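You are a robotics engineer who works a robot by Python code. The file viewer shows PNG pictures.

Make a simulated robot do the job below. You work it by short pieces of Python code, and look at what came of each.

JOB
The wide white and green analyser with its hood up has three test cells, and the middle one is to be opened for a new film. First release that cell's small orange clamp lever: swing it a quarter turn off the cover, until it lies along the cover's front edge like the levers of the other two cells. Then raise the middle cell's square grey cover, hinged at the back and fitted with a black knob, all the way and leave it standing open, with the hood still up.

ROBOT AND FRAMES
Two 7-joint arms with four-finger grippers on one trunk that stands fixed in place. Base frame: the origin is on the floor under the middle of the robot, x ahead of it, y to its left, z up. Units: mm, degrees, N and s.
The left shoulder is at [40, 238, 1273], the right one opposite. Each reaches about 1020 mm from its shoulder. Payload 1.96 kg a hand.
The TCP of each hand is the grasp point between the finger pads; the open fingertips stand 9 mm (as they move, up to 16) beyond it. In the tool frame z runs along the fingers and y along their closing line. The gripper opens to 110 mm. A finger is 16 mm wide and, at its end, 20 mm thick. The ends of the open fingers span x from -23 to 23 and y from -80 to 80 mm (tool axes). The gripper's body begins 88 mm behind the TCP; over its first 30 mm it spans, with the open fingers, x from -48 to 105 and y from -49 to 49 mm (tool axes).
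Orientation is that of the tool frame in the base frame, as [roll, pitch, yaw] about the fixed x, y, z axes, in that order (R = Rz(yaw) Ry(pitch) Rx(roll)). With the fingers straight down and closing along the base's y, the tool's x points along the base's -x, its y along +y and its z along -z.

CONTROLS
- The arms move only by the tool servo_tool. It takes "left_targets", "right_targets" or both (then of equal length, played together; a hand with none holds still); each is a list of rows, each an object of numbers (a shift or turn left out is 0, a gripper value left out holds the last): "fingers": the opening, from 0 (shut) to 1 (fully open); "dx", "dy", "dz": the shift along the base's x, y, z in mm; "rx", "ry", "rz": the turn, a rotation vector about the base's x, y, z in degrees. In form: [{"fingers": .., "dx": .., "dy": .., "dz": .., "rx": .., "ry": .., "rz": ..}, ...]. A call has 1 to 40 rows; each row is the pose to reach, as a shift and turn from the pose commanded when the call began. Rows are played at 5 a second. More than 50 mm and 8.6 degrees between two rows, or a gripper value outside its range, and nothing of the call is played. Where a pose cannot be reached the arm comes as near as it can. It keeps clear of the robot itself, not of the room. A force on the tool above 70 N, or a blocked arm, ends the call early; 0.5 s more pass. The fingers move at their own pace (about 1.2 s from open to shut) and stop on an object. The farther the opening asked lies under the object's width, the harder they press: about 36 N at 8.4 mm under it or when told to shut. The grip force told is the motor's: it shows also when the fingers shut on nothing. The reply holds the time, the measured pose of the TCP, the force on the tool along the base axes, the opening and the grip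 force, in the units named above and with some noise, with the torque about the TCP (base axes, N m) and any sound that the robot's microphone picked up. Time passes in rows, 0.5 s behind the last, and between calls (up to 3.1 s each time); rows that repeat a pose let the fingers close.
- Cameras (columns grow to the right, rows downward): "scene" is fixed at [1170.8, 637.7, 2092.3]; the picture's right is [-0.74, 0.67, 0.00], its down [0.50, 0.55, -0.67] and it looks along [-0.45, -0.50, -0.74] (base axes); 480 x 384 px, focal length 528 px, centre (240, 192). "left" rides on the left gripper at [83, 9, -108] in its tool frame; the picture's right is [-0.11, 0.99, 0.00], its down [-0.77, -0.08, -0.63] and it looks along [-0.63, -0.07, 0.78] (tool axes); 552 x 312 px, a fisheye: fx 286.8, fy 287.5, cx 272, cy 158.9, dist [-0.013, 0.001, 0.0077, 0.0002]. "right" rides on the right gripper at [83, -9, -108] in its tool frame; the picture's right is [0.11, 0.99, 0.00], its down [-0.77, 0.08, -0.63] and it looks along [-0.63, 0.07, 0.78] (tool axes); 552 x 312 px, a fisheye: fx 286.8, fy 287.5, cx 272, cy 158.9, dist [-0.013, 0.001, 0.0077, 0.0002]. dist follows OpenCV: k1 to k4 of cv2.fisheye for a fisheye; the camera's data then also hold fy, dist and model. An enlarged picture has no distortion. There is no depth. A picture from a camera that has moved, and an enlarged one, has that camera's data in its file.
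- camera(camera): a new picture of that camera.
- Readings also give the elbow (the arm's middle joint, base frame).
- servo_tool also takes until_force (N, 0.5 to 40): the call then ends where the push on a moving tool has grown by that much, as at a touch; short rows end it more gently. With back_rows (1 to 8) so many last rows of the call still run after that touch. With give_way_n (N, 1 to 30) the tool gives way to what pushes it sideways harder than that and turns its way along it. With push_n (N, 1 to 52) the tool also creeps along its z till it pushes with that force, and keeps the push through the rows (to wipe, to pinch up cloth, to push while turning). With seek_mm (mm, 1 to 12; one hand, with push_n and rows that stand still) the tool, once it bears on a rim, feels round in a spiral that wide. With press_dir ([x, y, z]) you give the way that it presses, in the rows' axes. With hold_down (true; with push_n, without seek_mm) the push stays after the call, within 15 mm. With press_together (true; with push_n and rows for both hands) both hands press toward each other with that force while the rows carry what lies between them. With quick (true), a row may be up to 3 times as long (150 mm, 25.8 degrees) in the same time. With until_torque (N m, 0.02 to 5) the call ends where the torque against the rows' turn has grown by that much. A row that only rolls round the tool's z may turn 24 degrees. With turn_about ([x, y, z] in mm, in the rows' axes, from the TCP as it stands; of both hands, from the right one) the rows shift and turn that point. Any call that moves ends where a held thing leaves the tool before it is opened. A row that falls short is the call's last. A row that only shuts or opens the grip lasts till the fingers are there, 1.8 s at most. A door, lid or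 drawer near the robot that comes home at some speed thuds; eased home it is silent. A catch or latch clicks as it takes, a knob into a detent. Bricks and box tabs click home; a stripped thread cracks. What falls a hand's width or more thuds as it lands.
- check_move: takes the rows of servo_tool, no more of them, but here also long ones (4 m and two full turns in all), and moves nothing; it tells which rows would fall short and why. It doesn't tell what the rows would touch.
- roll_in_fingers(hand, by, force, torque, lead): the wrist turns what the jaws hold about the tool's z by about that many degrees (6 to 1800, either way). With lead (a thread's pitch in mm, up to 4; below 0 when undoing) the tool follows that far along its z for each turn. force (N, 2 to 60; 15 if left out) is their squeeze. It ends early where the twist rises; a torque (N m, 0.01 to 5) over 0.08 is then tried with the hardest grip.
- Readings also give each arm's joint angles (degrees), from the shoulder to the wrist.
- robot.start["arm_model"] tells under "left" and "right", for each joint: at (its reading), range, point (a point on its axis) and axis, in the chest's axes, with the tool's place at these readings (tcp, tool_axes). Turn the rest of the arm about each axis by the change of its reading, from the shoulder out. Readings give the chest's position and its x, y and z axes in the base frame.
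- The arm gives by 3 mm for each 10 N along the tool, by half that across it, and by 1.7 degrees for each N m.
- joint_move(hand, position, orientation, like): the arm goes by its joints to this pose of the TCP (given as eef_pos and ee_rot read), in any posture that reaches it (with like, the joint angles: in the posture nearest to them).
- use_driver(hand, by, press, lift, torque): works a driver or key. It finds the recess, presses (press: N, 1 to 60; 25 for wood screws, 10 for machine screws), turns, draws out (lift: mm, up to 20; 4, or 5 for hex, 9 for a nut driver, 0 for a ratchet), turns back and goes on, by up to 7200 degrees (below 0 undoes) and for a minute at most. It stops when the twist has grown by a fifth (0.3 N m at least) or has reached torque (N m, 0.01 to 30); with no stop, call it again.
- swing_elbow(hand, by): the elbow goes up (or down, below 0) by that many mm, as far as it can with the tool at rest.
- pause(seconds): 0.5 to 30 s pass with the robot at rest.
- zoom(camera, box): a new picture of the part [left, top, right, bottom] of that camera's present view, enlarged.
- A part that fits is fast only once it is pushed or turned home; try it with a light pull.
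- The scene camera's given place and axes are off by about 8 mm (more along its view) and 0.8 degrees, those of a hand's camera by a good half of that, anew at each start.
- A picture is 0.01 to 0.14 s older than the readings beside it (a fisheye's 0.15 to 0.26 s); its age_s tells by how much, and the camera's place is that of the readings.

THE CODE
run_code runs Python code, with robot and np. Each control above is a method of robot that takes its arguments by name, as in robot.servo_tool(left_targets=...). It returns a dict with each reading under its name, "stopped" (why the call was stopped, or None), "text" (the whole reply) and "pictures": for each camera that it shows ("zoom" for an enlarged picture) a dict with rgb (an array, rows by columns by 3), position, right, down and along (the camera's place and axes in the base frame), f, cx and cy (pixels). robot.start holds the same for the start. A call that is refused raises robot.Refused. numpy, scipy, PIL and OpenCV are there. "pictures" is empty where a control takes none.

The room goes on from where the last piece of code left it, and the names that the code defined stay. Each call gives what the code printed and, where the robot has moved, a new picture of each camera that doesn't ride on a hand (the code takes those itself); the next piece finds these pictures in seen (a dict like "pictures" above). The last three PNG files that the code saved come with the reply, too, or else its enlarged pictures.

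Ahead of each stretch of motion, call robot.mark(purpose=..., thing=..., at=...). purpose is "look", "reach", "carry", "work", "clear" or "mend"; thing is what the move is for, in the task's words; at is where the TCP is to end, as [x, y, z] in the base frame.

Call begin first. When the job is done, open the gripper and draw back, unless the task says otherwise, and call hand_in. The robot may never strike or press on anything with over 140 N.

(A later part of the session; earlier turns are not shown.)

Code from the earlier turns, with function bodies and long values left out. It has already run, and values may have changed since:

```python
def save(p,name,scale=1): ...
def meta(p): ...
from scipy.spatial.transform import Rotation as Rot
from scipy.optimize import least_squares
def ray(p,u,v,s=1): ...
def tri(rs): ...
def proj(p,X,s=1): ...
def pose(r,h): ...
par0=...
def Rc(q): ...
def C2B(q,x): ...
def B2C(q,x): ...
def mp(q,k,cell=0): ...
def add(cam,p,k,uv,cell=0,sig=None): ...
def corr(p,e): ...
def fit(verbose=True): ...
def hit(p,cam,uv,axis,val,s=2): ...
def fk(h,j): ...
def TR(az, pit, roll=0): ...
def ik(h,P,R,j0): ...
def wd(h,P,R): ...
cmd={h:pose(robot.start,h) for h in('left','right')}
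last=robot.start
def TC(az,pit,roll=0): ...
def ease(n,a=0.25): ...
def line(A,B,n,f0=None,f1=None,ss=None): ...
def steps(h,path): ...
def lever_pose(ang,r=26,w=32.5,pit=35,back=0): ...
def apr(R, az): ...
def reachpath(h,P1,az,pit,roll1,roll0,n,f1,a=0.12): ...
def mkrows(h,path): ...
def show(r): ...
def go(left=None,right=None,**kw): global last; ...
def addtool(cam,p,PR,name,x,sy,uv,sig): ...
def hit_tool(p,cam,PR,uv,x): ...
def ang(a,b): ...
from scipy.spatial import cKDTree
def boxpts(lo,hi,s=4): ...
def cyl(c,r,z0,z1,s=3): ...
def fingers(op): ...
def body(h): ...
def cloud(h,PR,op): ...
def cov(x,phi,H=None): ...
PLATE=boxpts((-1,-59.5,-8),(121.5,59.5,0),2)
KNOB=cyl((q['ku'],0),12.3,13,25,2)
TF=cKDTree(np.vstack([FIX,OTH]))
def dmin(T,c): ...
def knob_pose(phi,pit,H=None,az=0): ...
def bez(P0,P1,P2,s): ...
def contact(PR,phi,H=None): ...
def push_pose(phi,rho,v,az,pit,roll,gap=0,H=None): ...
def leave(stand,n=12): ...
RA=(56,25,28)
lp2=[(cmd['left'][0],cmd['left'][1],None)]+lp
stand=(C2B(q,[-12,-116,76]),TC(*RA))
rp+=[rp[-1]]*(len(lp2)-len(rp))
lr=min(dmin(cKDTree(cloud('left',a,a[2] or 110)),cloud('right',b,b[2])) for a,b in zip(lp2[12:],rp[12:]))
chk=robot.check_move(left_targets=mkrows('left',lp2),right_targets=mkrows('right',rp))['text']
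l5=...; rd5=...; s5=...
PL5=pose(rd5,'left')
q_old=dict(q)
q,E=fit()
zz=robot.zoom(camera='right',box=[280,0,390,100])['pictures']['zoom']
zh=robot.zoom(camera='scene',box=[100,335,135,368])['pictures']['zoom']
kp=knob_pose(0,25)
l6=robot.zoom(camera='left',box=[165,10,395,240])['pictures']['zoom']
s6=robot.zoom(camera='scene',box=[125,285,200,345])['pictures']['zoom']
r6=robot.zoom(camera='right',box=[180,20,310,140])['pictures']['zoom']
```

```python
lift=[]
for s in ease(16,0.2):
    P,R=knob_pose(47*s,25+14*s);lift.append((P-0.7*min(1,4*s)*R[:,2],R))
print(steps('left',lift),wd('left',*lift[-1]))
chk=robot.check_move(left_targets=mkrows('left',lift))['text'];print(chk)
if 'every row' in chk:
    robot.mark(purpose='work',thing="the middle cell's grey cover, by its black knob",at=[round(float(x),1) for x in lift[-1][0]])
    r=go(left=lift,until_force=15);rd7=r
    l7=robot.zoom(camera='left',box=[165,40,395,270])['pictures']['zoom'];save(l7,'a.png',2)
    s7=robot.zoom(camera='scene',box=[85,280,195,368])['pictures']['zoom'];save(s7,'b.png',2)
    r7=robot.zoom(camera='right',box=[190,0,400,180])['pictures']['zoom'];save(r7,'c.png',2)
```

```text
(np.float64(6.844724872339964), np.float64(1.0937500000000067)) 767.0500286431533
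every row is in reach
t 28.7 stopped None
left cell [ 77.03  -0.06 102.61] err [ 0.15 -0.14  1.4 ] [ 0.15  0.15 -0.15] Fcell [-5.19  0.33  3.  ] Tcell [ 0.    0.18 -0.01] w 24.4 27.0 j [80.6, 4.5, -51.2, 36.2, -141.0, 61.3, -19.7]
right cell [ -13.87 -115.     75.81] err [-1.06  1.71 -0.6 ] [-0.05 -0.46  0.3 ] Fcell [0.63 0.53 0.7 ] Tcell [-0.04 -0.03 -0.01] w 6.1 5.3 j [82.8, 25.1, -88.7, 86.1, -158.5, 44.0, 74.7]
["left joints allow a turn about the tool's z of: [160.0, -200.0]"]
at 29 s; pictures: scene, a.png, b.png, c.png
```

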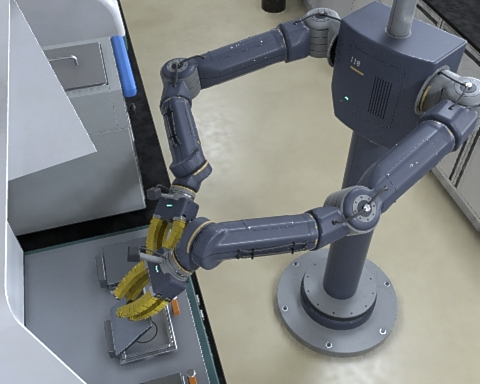

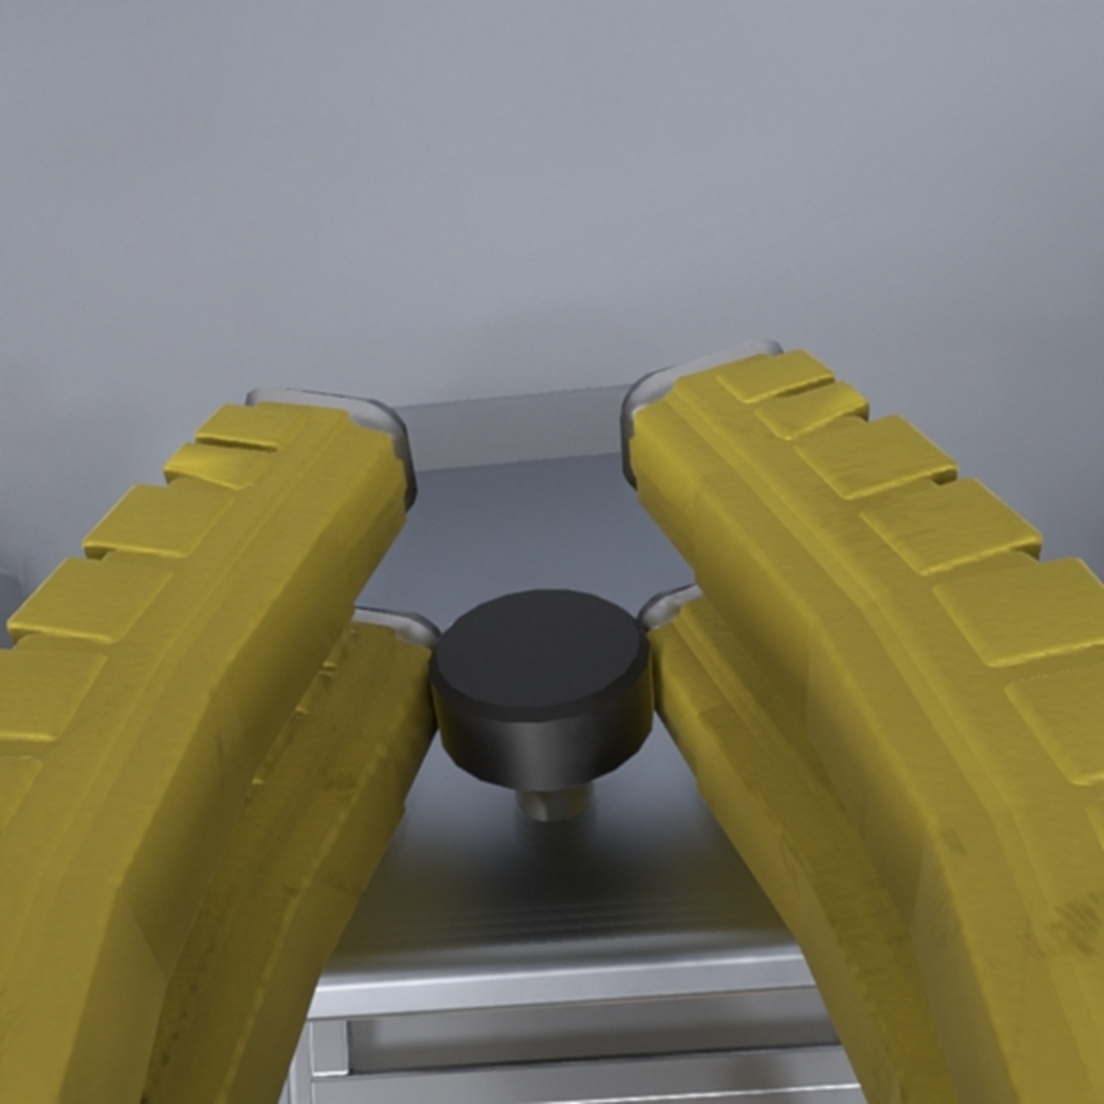

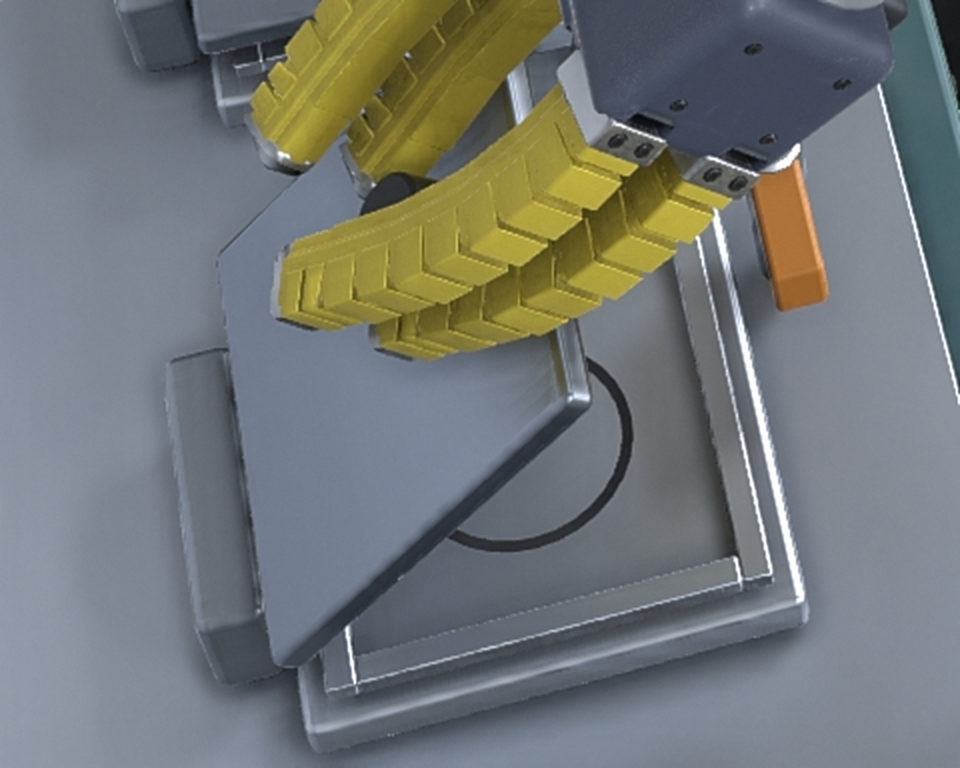

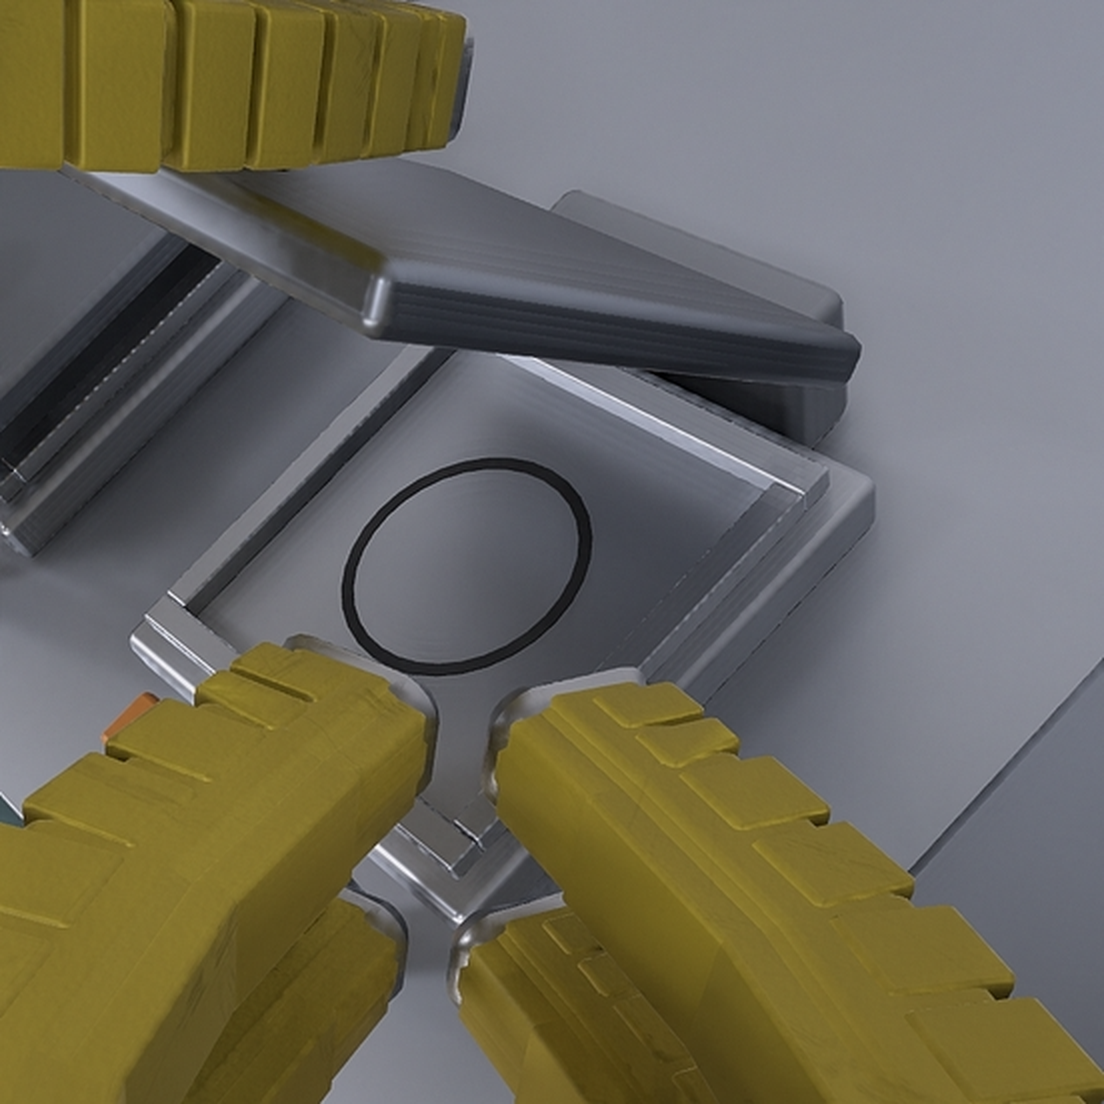

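```python
co=[('scene',s7,(0,58.6,0),(568,400)),('scene',s7,(121,58.6,0),(273,659)),('scene',s7,(121,-58.6,0),(217,259)),('right',r7,(0,-58.6,0),(385,272)),('right',r7,(121,-58.6,0),(857,341))]
def f(x):
    return np.concatenate([proj(corr(p,E[c]),C2B(q,cov(X,x[0],np.array([x[1],0,x[2]]))),2)-uv for c,p,X,uv in co])
s=least_squares(f,[47,124,-5.5]);print(s.x,s.fun)
print(proj(corr(r7,E['right']),mp(q,'hR'),2),proj(corr(r7,E['right']),mp(q,'bFR'),2),proj(corr(r7,E['right']),mp(q,'bFL'),2))
PH=s.x[0];HG=np.array([s.x[1],0,s.x[2]])
print('thick',cov(hit(r7,'right',(385,340),1,-59.5),-PH),cov(hit(r7,'right',(845,383),1,-59.5),-PH))
hp=push_pose(PH,104,-42,*RA,gap=0.7);print(B2C(q,hp[0]),contact(hp,PH))
Lnow=pose(last,'left');TL=cKDTree(cloud('left',Lnow,40));TP=cKDTree(cov(PLATE,PH))
nrm=Rc(q)@Rot.from_euler('y',PH,degrees=True).apply([0,0,1.])
inp=[(bez(stand[0],hp[0]-22*nrm+Rc(q)@[0,-6,0],hp[0],t),hp[1]) for t in ease(11,0.35)]
for w in inp:
    c=cloud('right',w,5);print(B2C(q,w[0]),dmin(TL,c),dmin(TF,c),dmin(TP,c))
print(robot.check_move(right_targets=mkrows('right',inp))['text'])
```

```text
[ 45.49 128.87   1.59] [11.53 -1.98  8.92  0.12  8.01 -4.64  8.43 -2.38 13.45 -3.52]
[854.   283.34] [472.05 913.14] [140.96 633.22]
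thick [  0.39 -59.5   -7.9 ] [117.24 -59.5   -8.03]
[ 18.71 -42.    60.94] [ 25.9  -59.46  -8.7 ]
[ -11.61 -113.59   75.29] 48.7 39.7 41.1
[  -9.95 -106.47   72.15] 44.8 39.2 35.1
[ -7.18 -95.43  67.53] 40.2 33.7 27.5
[ -3.3  -81.74  62.36] 37.1 22.8 20.7
[  1.   -68.97  58.39] 33.0 16.4 16.4
[  5.32 -58.61  56.23] 29.6 14.6 13.6
[  9.65 -50.69  55.89] 26.4 17.2 10.7
[ 13.6  -45.61  57.14] 22.7 20.7 7.0
[ 16.44 -43.2   58.95] 19.6 24.0 3.7
[ 18.14 -42.24  60.4 ] 17.4 26.2 1.5
[ 18.71 -42.    60.94] 16.6 27.0 0.8
every row is in reach
at 29 s; pictures: scene
```

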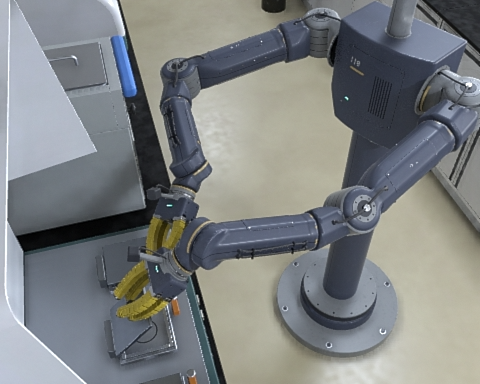

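```python
st=[('hR',(839,295)),('hL',(575,191)),('bFR',(458,918)),('bFL',(131,638))]
def shifted(p,d):
    o=corr(p,E['right']);o['position']=o['position']+Rc(q)@d;return o
def f(x):
    cam={'scene':corr(s7,E['scene']),'right':shifted(r7,x[3:])}
    return np.concatenate([proj(cam[c],C2B(q,cov(X,x[0],np.array([x[1],0,x[2]]))),2)-uv for c,p,X,uv in co]+[proj(cam['right'],mp(q,k),2)-uv for k,uv in st]+[x[3:]])
s=least_squares(f,[47,124,-5.5,0,0,0]);print(s.x,s.fun)
PH=s.x[0];HG=np.array([s.x[1],0,s.x[2]]);dR=s.x[3:]
print('knob by model',cov([q['ku'],0,19],PH),'by left hand',B2C(q,Lnow[0]+Lnow[1]@[-15,0,6]))
hp=push_pose(PH,102,-38,*RA,gap=0.5);print(B2C(q,hp[0]),contact(hp,PH))
nrm=Rc(q)@Rot.from_euler('y',PH,degrees=True).apply([0,0,1.]);print('offset along normal',(Rc(q)@dR)@nrm)
TP=cKDTree(cov(PLATE,PH))
inp=[(bez(stand[0],hp[0]-18*nrm+Rc(q)@[0,-6,0],hp[0],t),hp[1]) for t in ease(11,0.35)]
for w in inp:
    c=cloud('right',w,5);print(B2C(q,w[0]),dmin(TL,c),dmin(TF,c),dmin(TP,c))
```

```text
[ 45.77 129.78  -0.76   2.4   -2.21   1.49] [ 1.24 -0.18  0.84  2.31  0.42 -2.71  0.2  -0.42  2.4   0.41 -1.43 -0.89
 -3.8  -0.75  0.88  0.41  1.74  1.44  2.4  -2.21  1.49]
knob by model [69.8   0.   89.17] by left hand [72.2  -0.03 87.19]
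[ 22.5  -38.    59.96] [ 27.12 -58.29  -8.5 ]
offset along normal 2.754912102786044
[ -11.37 -113.45   75.36] 48.5 39.8 42.5
[  -9.04 -105.91   72.4 ] 43.9 39.7 36.0
[ -5.27 -94.23  68.02] 38.3 33.3 27.4
[ -0.26 -79.76  63.06] 34.7 23.1 19.5
[  4.94 -66.26  59.14] 29.7 17.8 14.2
[  9.78 -55.35  56.85] 26.2 17.8 11.8
[ 14.28 -47.03  56.18] 23.2 20.2 9.0
[ 18.06 -41.72  56.97] 20.1 23.4 5.7
[ 20.59 -39.22  58.36] 17.5 26.3 2.9
[ 22.04 -38.24  59.52] 15.8 28.2 1.2
[ 22.5  -38.    59.96] 15.1 28.9 0.6
at 29 s; pictures: none, as the robot has not moved
```

```python
HG=np.array([129.,0,-1.5]);PH=46.1
hp=push_pose(PH,102,-38,*RA,gap=2.0)
inp=[(bez(cmd['right'][0],hp[0]-17*nrm+Rc(q)@[0,-6,0],hp[0],t),hp[1]) for t in ease(11,0.35)]
chk=robot.check_move(right_targets=mkrows('right',inp))['text'];print(chk)
if 'every row' in chk:
    robot.mark(purpose='reach',thing="the underside of the middle cell's grey cover",at=[round(float(x),1) for x in hp[0]])
    r=go(right=inp);rd8=r
    l8=robot.zoom(camera='left',box=[200,90,440,312])['pictures']['zoom'];save(l8,'a.png',2)
    s8=robot.zoom(camera='scene',box=[85,250,215,368])['pictures']['zoom'];save(s8,'b.png',2)
    R8=robot.camera(camera='right')['pictures']['right'];save(R8,'c.png',2)
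```

```text
every row is in reach
t 31.0 stopped None
left cell [ 76.59   1.06 103.71] err [0.25 1.06 2.5 ] [ 0.    0.   -0.13] Fcell [-3.13 -0.21  4.2 ] Tcell [-0.02  0.09  0.03] w 24.2 27.2 j [80.6, 4.4, -51.2, 36.1, -141.0, 61.2, -19.7]
right cell [ 20.1  -38.77  59.11] err [-2.14  0.2   0.51] [ 0.02 -0.28 -0.04] Fcell [-2.24 -0.66 -1.3 ] Tcell [ 0.02  0.01 -0.06] w 6.1 5.4 j [82.8, 13.1, -90.0, 64.9, -149.0, 34.3, 69.4]
["right joints allow a turn about the tool's z of: [150.0, -300.0]"]
at 31 s; pictures: scene, a.png, b.png, c.png
```

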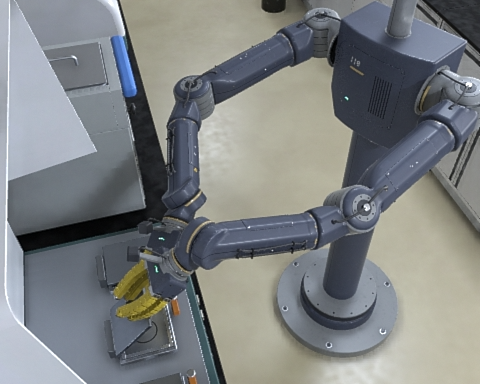

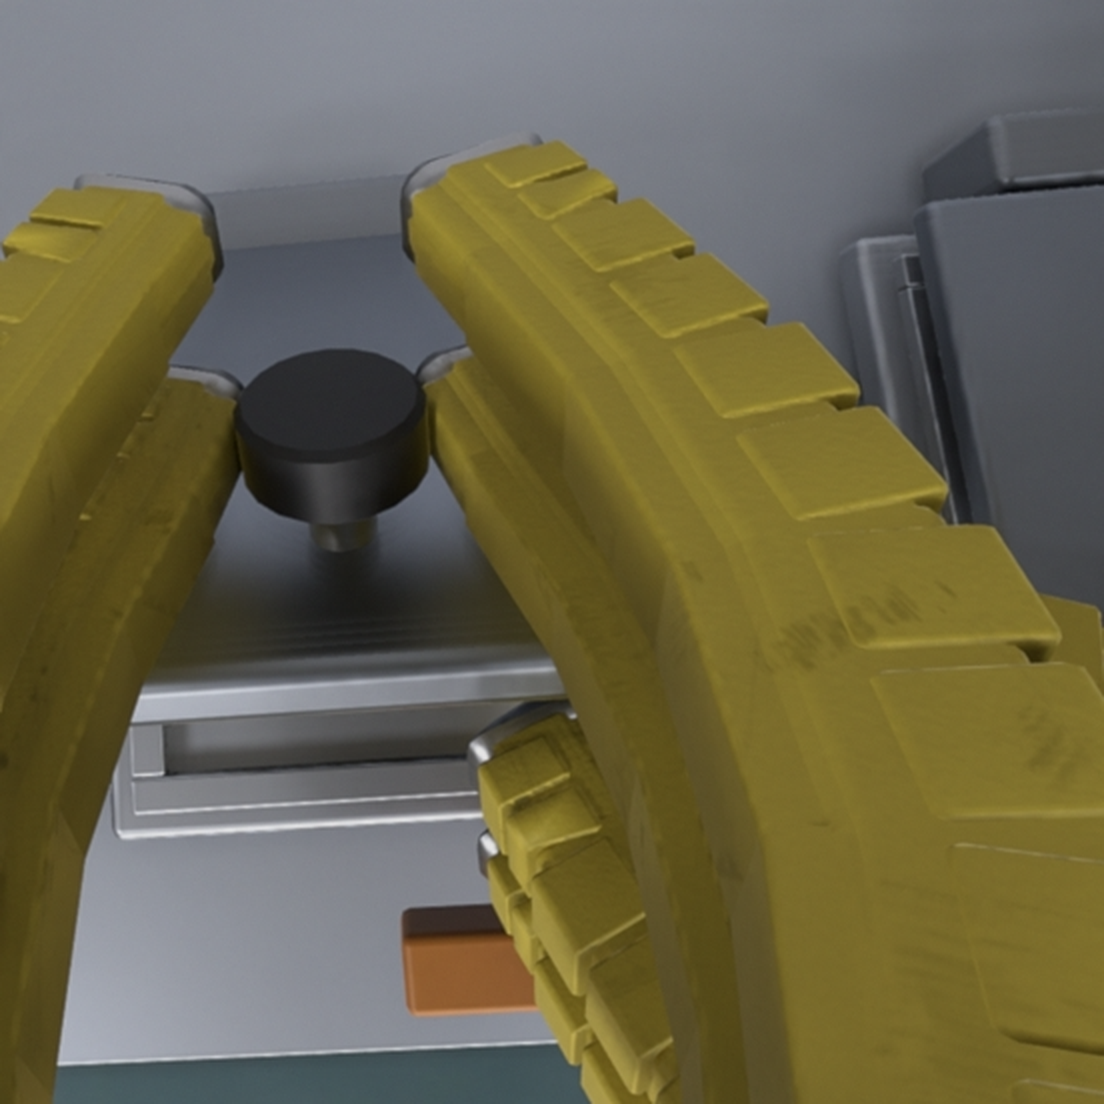

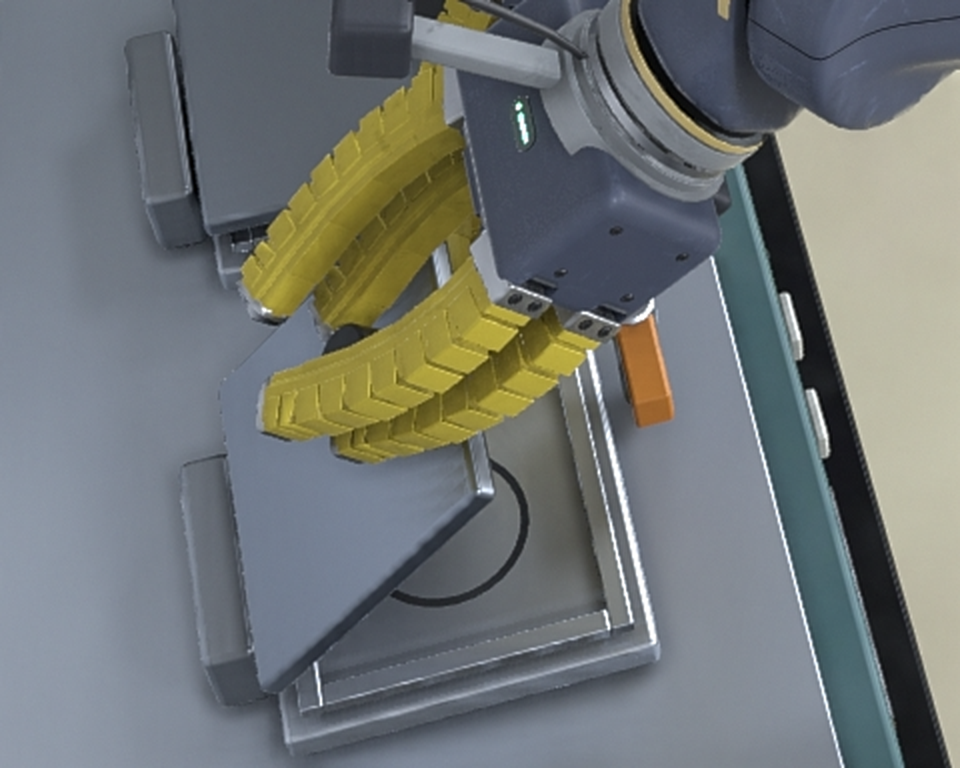

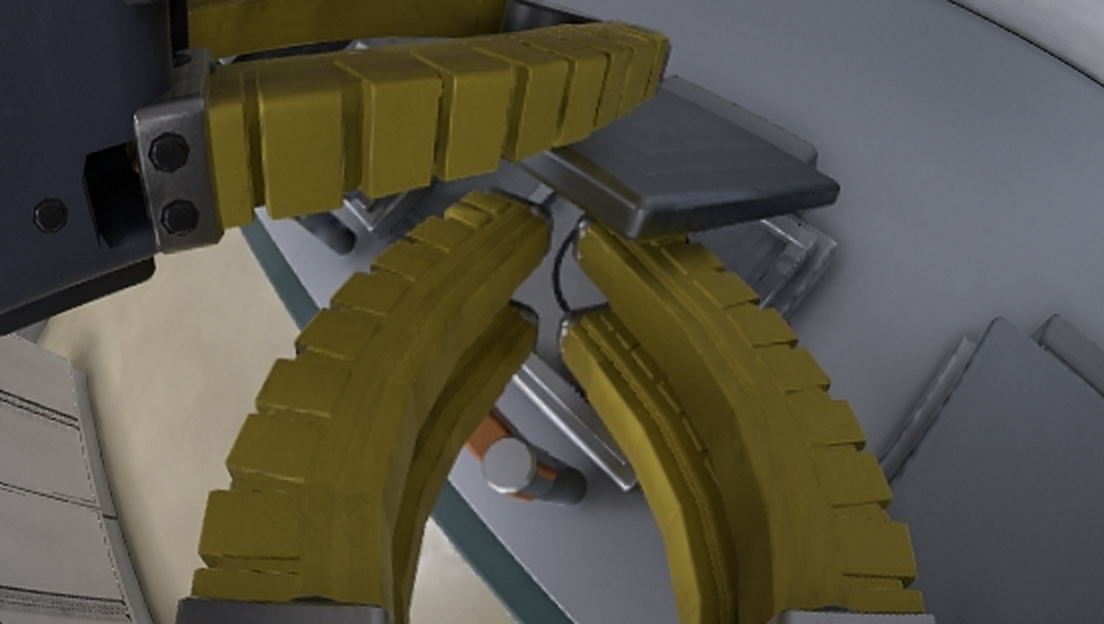

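```python
cl=cmd['left'];away=(C2B(q,[-140,110,200]),TC(-8,22))
rv=Rot.from_matrix(away[1]@cl[1].T).as_rotvec()
ctrl=cl[0]+cl[1]@np.array([45,0,-110.])
lp=[(cl[0],cl[1],42)]+[(bez(cl[0],ctrl,away[0],t),Rot.from_rotvec(rv*t*t).as_matrix()@cl[1],42 if t<0.55 else 110) for t in ease(14,0.35)]
TRr=cKDTree(cloud('right',pose(last,'right'),6));TC_=cKDTree(cov(np.vstack([PLATE,KNOB]),PH))
cs=[(dmin(TRr,cloud('left',w,w[2])),dmin(TC_,cloud('left',w,w[2]))) for w in lp];print(cs,steps('left',lp))
chk=robot.check_move(left_targets=mkrows('left',lp))['text'];print(chk)
if 'every row' in chk and min(c[0] for c in cs)>12 and min(c[1] for c in cs)>3:
    robot.mark(purpose='clear',thing="the black knob of the middle cell's cover",at=[round(float(x),1) for x in away[0]])
    r=go(left=lp);rd9=r
    L9=robot.camera(camera='left')['pictures']['left'];save(L9,'a.png',2)
    s9=robot.zoom(camera='scene',box=[85,260,205,368])['pictures']['zoom'];save(s9,'b.png',2)
    R9=robot.camera(camera='right')['pictures']['right'];save(R9,'c.png',2)
```

```text
[(16.1, 6.5), (17.2, 7.4), (20.0, 8.7), (25.8, 12.1), (30.3, 17.9), (35.4, 28.0), (38.4, 47.6), (45.1, 69.7), (34.5, 96.6), (57.5, 121.8), (86.6, 146.7), (111.3, 167.2), (129.7, 182.6), (141.0, 192.1), (144.8, 195.3)] (np.float64(32.63386557980519), np.float64(2.914783621813503))
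every row is in reach
t 35.2 stopped None
left cell [-139.59  109.53  199.41] err [ 0.16 -0.61 -0.59] [-0.03  0.02  0.18] Fcell [0.98 0.27 0.  ] Tcell [-0.02  0.   -0.01] w 110.1 0.1 j [65.5, 39.8, -39.3, 88.1, -129.1, 62.9, -18.1]
right cell [ 20.42 -38.73  59.21] err [-1.84  0.1   0.61] [ 0.02 -0.28 -0.14] Fcell [-2.78 -0.71 -0.8 ] Tcell [-0.   -0.02 -0.05] w 6.1 4.5 j [82.8, 13.1, -90.0, 64.9, -149.1, 34.4, 69.5]
["left joints allow a turn about the tool's z of: [170.0, -220.0]"]
at 35 s; pictures: scene, a.png, b.png, c.png
```

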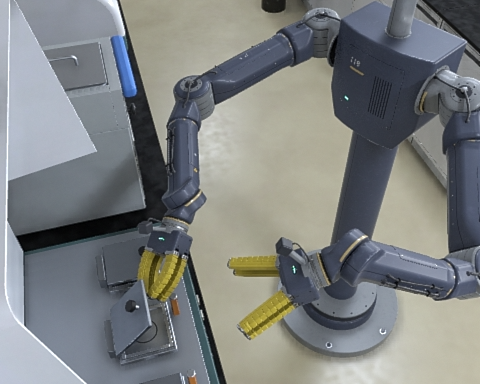

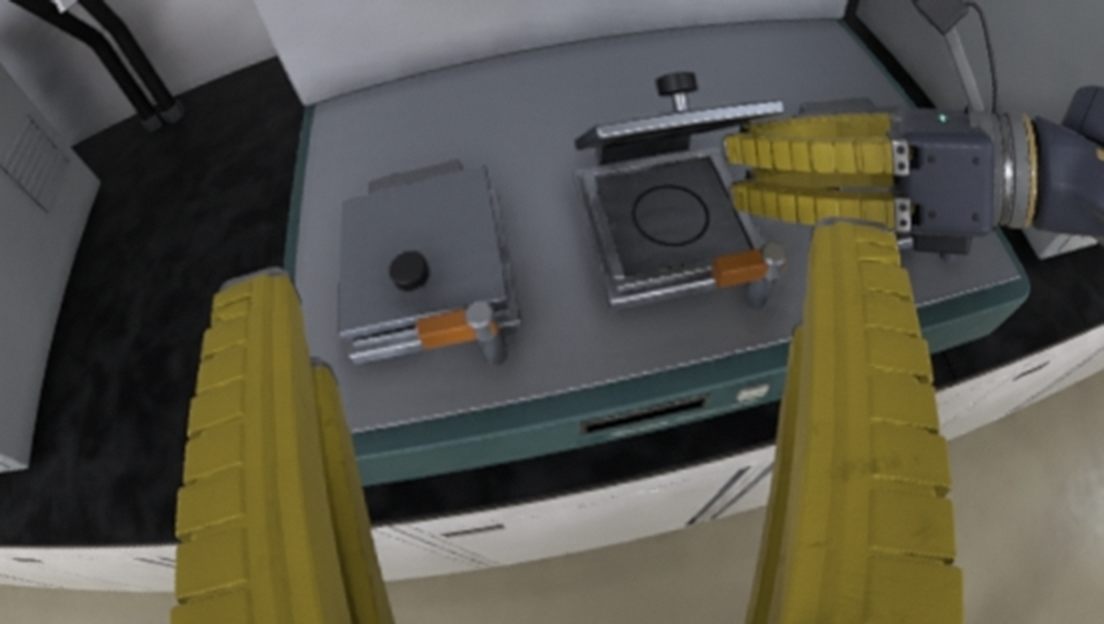

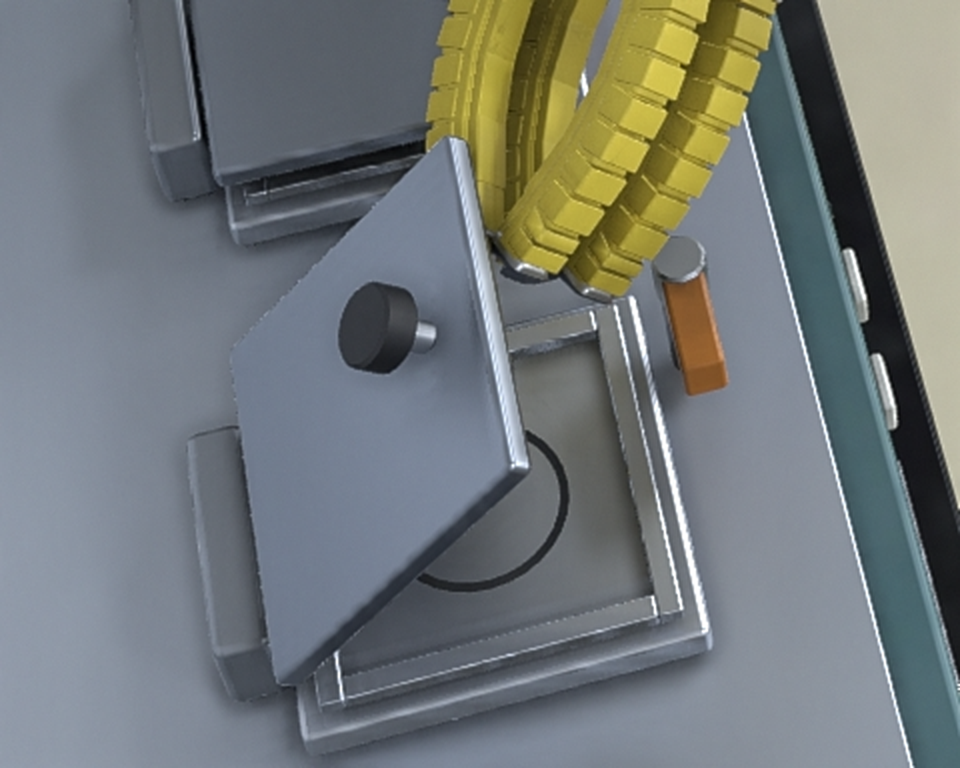

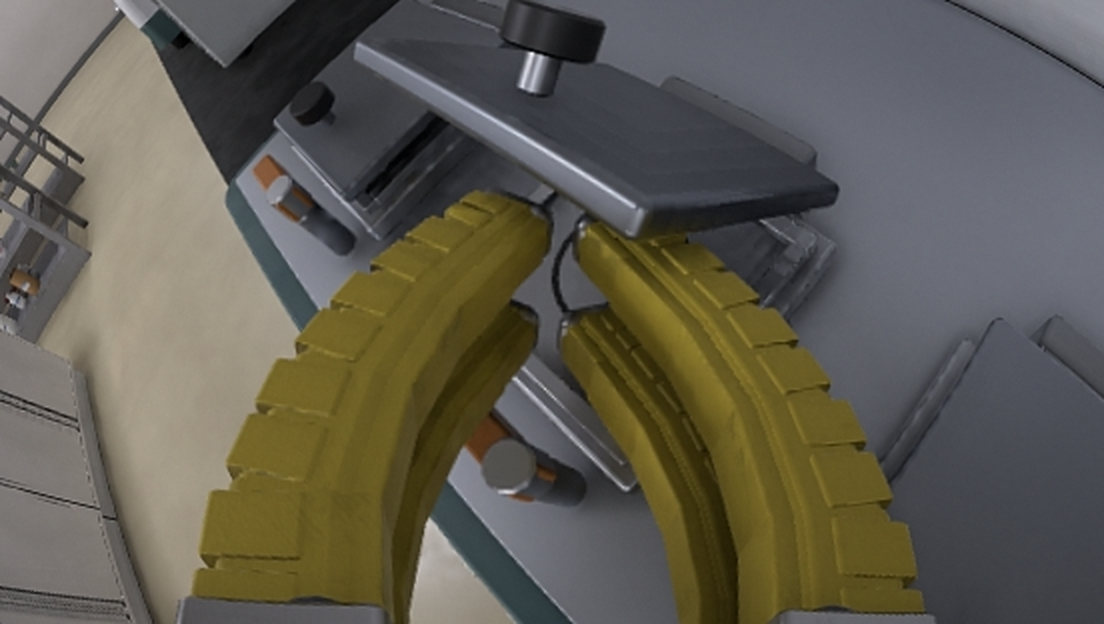

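```python
def pp_(phi):
    s=min(1,(phi-PH)/(100-PH))
    return push_pose(phi,102-9*s,-38+4*s,RA[0]+s*(47-RA[0]),RA[1]+s*(23-RA[1]),RA[2]*(1-s*.6),gap=2.0)
phis=list(PH+np.cumsum([1.5,3]+[3.6]*9+[3,2]));phis+=list(phis[-1]+1.15*np.arange(1,28))
push=[pp_(f) for f in phis];print(len(push),phis[12],phis[-1],steps('right',push))
j=np.array(last['right_joint angles'])
for f,w in list(zip(phis,push))[::3]:
    j,e=ik('right',*w,j);print(round(f,1),B2C(q,w[0]),contact(w,f),round(wd('right',*w)),j.round(0),dmin(TF,cloud('right',w,5)))
print(robot.check_move(right_targets=mkrows('right',push))['text'])
```

```text
40 88.0 119.05 (np.float64(6.125096669453262), np.float64(1.046927400242038))
47.6 [ 23.91 -37.89  60.21] [ 33.71 -34.42 -10.  ] 703 [  83.   13.  -90.   64. -148.   34.   69.] 29.9
57.8 [ 36.8  -37.13  69.91] [ 34.06 -33.8  -10.  ] 710 [  84.   12.  -91.   62. -147.   34.   67.] 44.0
68.6 [ 52.11 -36.33  78.23] [ 33.67 -33.11 -10.  ] 719 [  86.   11.  -93.   59. -146.   33.   64.] 52.8
79.4 [ 69.02 -35.53  84.23] [ 32.65 -32.38 -10.  ] 730 [  87.   10.  -94.   55. -144.   31.   61.] 59.4
88.0 [ 83.47 -34.89  87.07] [ 31.51 -31.76 -10.  ] 740 [  87.    8.  -95.   51. -142.   30.   58.] 62.7
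91.4 [ 89.47 -34.63  87.67] [ 30.99 -31.51 -10.  ] 744 [  87.    7.  -96.   49. -141.   29.   57.] 63.6
94.9 [ 95.56 -34.38  87.94] [ 30.46 -31.25 -10.  ] 749 [  87.    7.  -96.   47. -140.   28.   56.] 63.4
98.4 [101.72 -34.12  87.86] [ 29.91 -30.99 -10.  ] 753 [  87.    6.  -97.   45. -138.   28.   54.] 62.6
101.8 [107.89 -34.    87.8 ] [ 29.21 -30.86 -10.  ] 758 [  87.    5.  -97.   42. -136.   26.   52.] 62.3
105.2 [114.07 -34.    87.69] [ 28.38 -30.86 -10.  ] 762 [  87.    4.  -97.   40. -132.   25.   48.] 62.2
108.7 [120.28 -34.    87.2 ] [ 27.54 -30.86 -10.  ] 767 [  87.    3.  -97.   37. -128.   24.   44.] 61.7
112.2 [126.49 -34.    86.32] [ 26.71 -30.86 -10.  ] 772 [  87.    2.  -96.   33. -123.   23.   39.] 60.8
115.6 [131.6  -34.    85.56] [ 71.36 -37.66 -10.  ] 776 [  86.    1.  -95.   30. -118.   22.   33.] 60.2
119.0 [135.39 -34.    85.28] [ 70.39 -37.66 -10.  ] 779 [  86.    0.  -94.   28. -114.   22.   28.] 60.4
every row is in reach
at 35 s; pictures: scene
```

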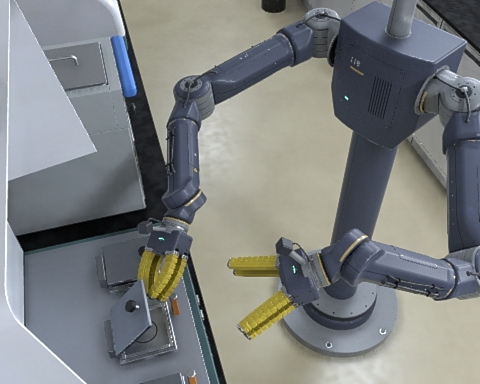

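```python
robot.mark(purpose='work',thing="the middle cell's grey cover",at=[round(float(x),1) for x in pp_(105)[0]])
r=go(right=push,until_force=6);rd10=r
L10=robot.camera(camera='left')['pictures']['left'];save(L10,'a.png',2)
s10=robot.zoom(camera='scene',box=[60,260,195,368])['pictures']['zoom'];save(s10,'b.png',2)
R10=robot.camera(camera='right')['pictures']['right'];save(R10,'c.png',2)
```

```text
t 42.0 stopped stopped in row 30 (right hand): the force on the tool changed by as much as was asked; the commanded pose now lies on the row's line, as far along as the tool got
left cell [-138.6   110.91  199.31] err [ 1.66  0.19 -0.69] [-0.01  0.12  0.19] Fcell [ 0.18 -0.36 -0.3 ] Tcell [ 0.01 -0.02  0.01] w 110.1 0.1 j [65.4, 39.8, -39.3, 88.1, -129.0, 62.9, -18.1]
right cell [112.52 -33.58  88.11] err [0. 0. 0.] [0. 0. 0.] Fcell [-3.94 -1.95 -0.1 ] Tcell [ 0.01 -0.06 -0.05] w 6.1 4.3 j [86.6, 4.4, -95.3, 40.0, -133.6, 25.3, 48.1]
["right joints allow a turn about the tool's z of: [160.0, -280.0]", "stopped in row 30 (right hand): the force on the tool changed by as much as was asked; the commanded pose now lies on the row's line, as far along as the tool got"]
at 42 s; pictures: scene, a.png, b.png, c.png
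```

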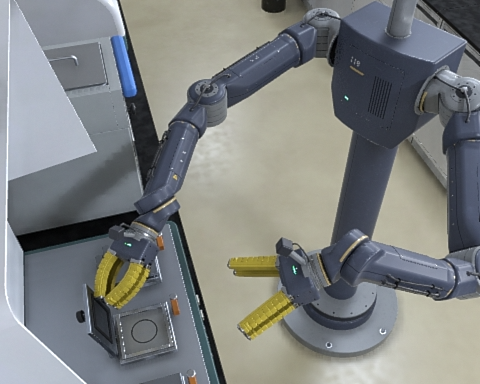

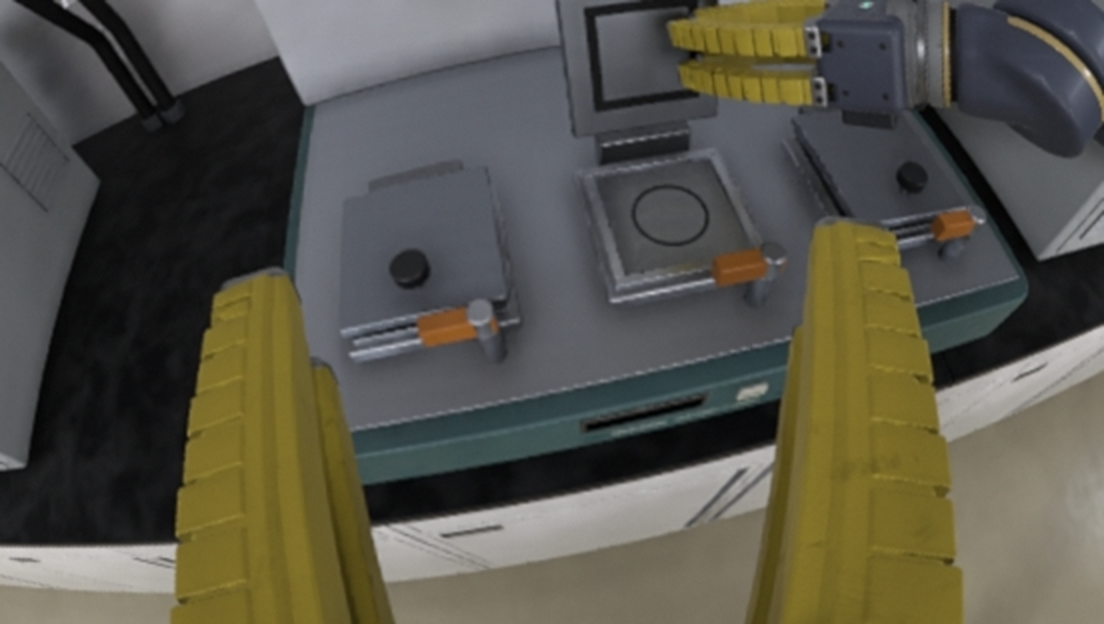

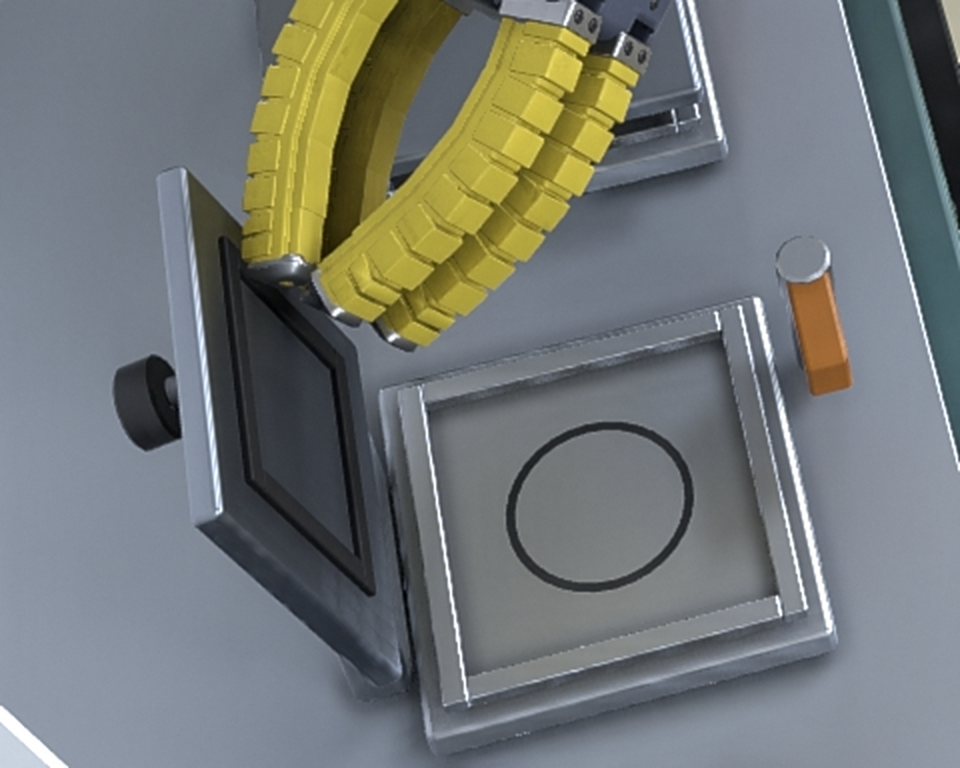

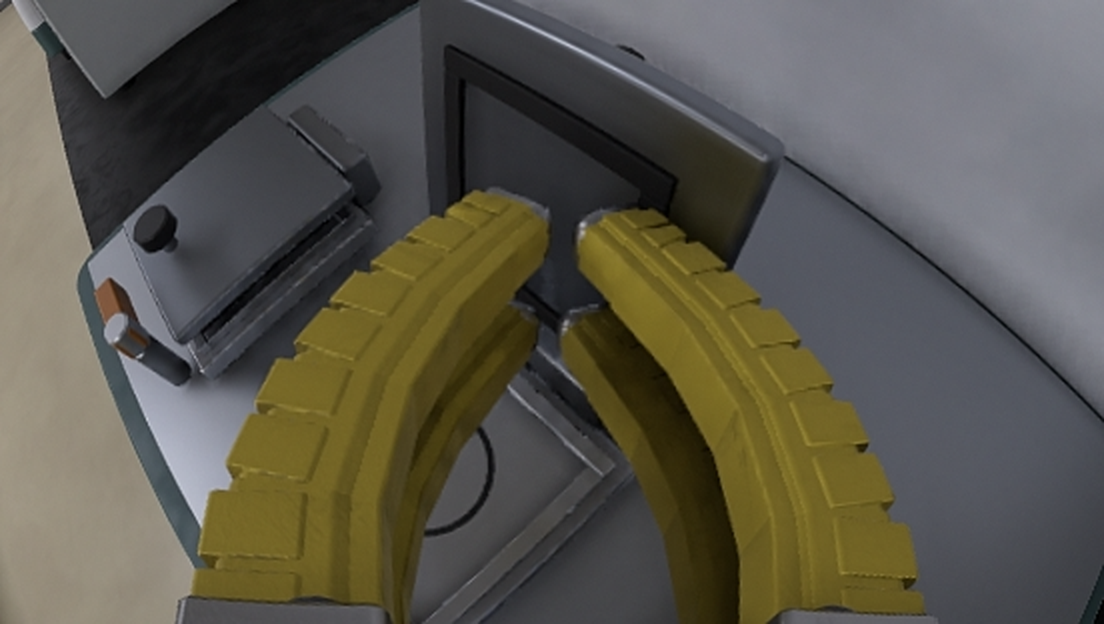

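```python
co2=[((0,58.6,-1),(194,521)),((0,-58.6,-1),(159,175)),((0,58.6,-7),(219,516)),((0,-58.6,-7),(183,168)),((121,58.6,-7),(402,682))]
def f(x):
    H=np.array([x[1],0,x[2]])
    return np.concatenate([proj(corr(s10,E['scene']),C2B(q,cov(X,x[0],H)),2)-uv for X,uv in co2]+[proj(corr(s7,E['scene']),C2B(q,cov(X,x[3],H)),2)-uv for c,p,X,uv in co[:3]])
s=least_squares(f,[105,129,-1.5,46]);print(s.x,s.fun)
s10z=robot.zoom(camera='scene',box=[55,275,155,365])['pictures']['zoom'];save(s10z,'b.png',2)
```

```text
[104.   128.68  -0.91  46.16] [ 3.25  1.9   2.42  1.16 -1.54 -1.05 -2.76  0.76 -3.64 -3.44 -0.39  0.74
  2.14  3.59  1.67 -1.3 ]
at 42 s; pictures: b.png
```

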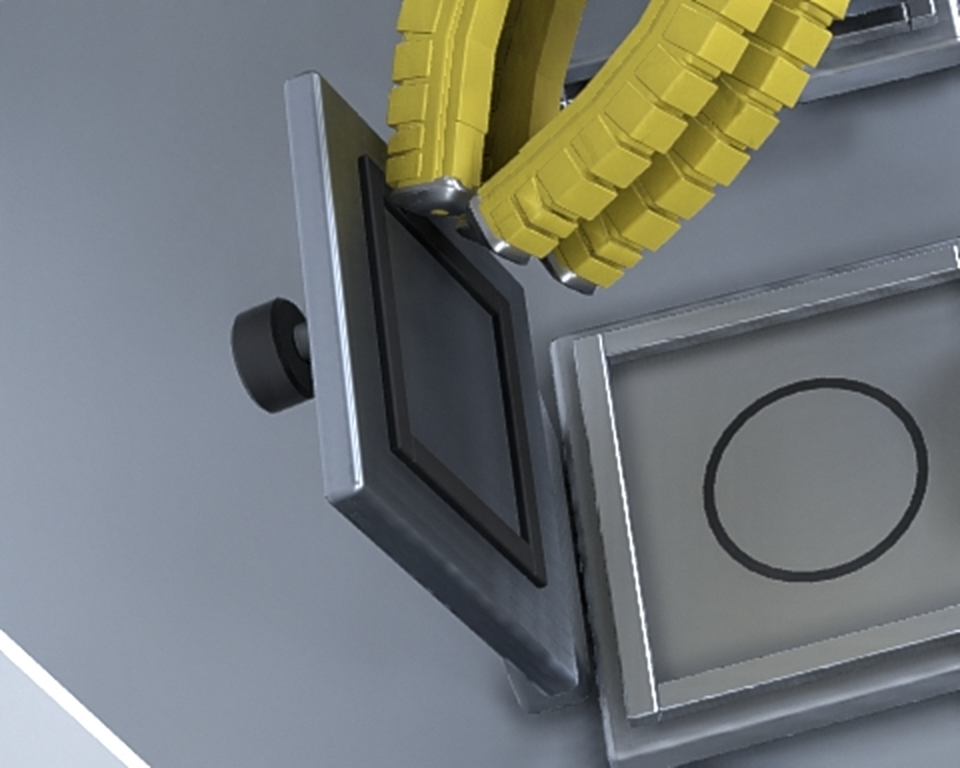

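```python
cr=cmd['right'];end=(C2B(q,[-80,-150,165]),TC(58,28,11))
rp=[(w[0],w[1],None if i<3 else 110) for i,w in enumerate(line(cr,end,12))]
TC_=cKDTree(cov(np.vstack([PLATE,KNOB]),104.5));TLn=cKDTree(cloud('left',pose(last,'left'),110))
cs=[(dmin(TC_,cloud('right',w,w[2] or 5)),dmin(TF,cloud('right',w,w[2] or 5)),dmin(TLn,cloud('right',w,w[2] or 5))) for w in rp];print(cs)
chk=robot.check_move(right_targets=mkrows('right',rp))['text'];print(chk)
if 'every row' in chk and min(c[0] for c in cs[3:])>8 and min(c[2] for c in cs)>30:
    robot.mark(purpose='clear',thing="the middle cell's grey cover",at=[round(float(x),1) for x in end[0]])
    r=go(right=rp)
    s11=robot.zoom(camera='scene',box=[60,260,195,368])['pictures']['zoom'];save(s11,'a.png',2)
    w11=robot.zoom(camera='scene',box=[0,0,240,384])['pictures']['zoom'];save(w11,'b.png',2)
    L11=robot.camera(camera='left')['pictures']['left'];save(L11,'c.png',2)
```

```text
[(5.8, 64.0, 167.0), (17.2, 69.3, 168.2), (36.2, 75.5, 168.7), (45.5, 69.3, 157.5), (66.3, 75.7, 143.0), (88.8, 81.9, 126.5), (112.3, 78.5, 111.7), (136.2, 78.6, 102.4), (160.5, 85.2, 100.2), (180.8, 93.4, 104.2), (193.1, 99.6, 108.9), (197.2, 101.9, 110.8)]
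every row is in reach
t 44.9 stopped None
left cell [-138.29  110.95  199.01] err [ 1.96  0.09 -0.99] [-0.01  0.12  0.19] Fcell [-0.49 -0.36 -0.2 ] Tcell [-0.01 -0.02  0.03] w 110.1 0.0 j [65.4, 39.8, -39.3, 88.1, -129.0, 62.9, -18.1]
right cell [ -77.1  -150.47  165.11] err [ 2.39 -1.71  0.11] [-0.33  0.03 -0.29] Fcell [ 0.36  0.4  -0.2 ] Tcell [-0.01 -0.02 -0.01] w 109.8 0.0 j [98.1, 29.7, -96.7, 101.1, -150.0, 52.2, 61.4]
["right joints allow a turn about the tool's z of: [150.0, -290.0]"]
at 45 s; pictures: scene, a.png, b.png, c.png
```

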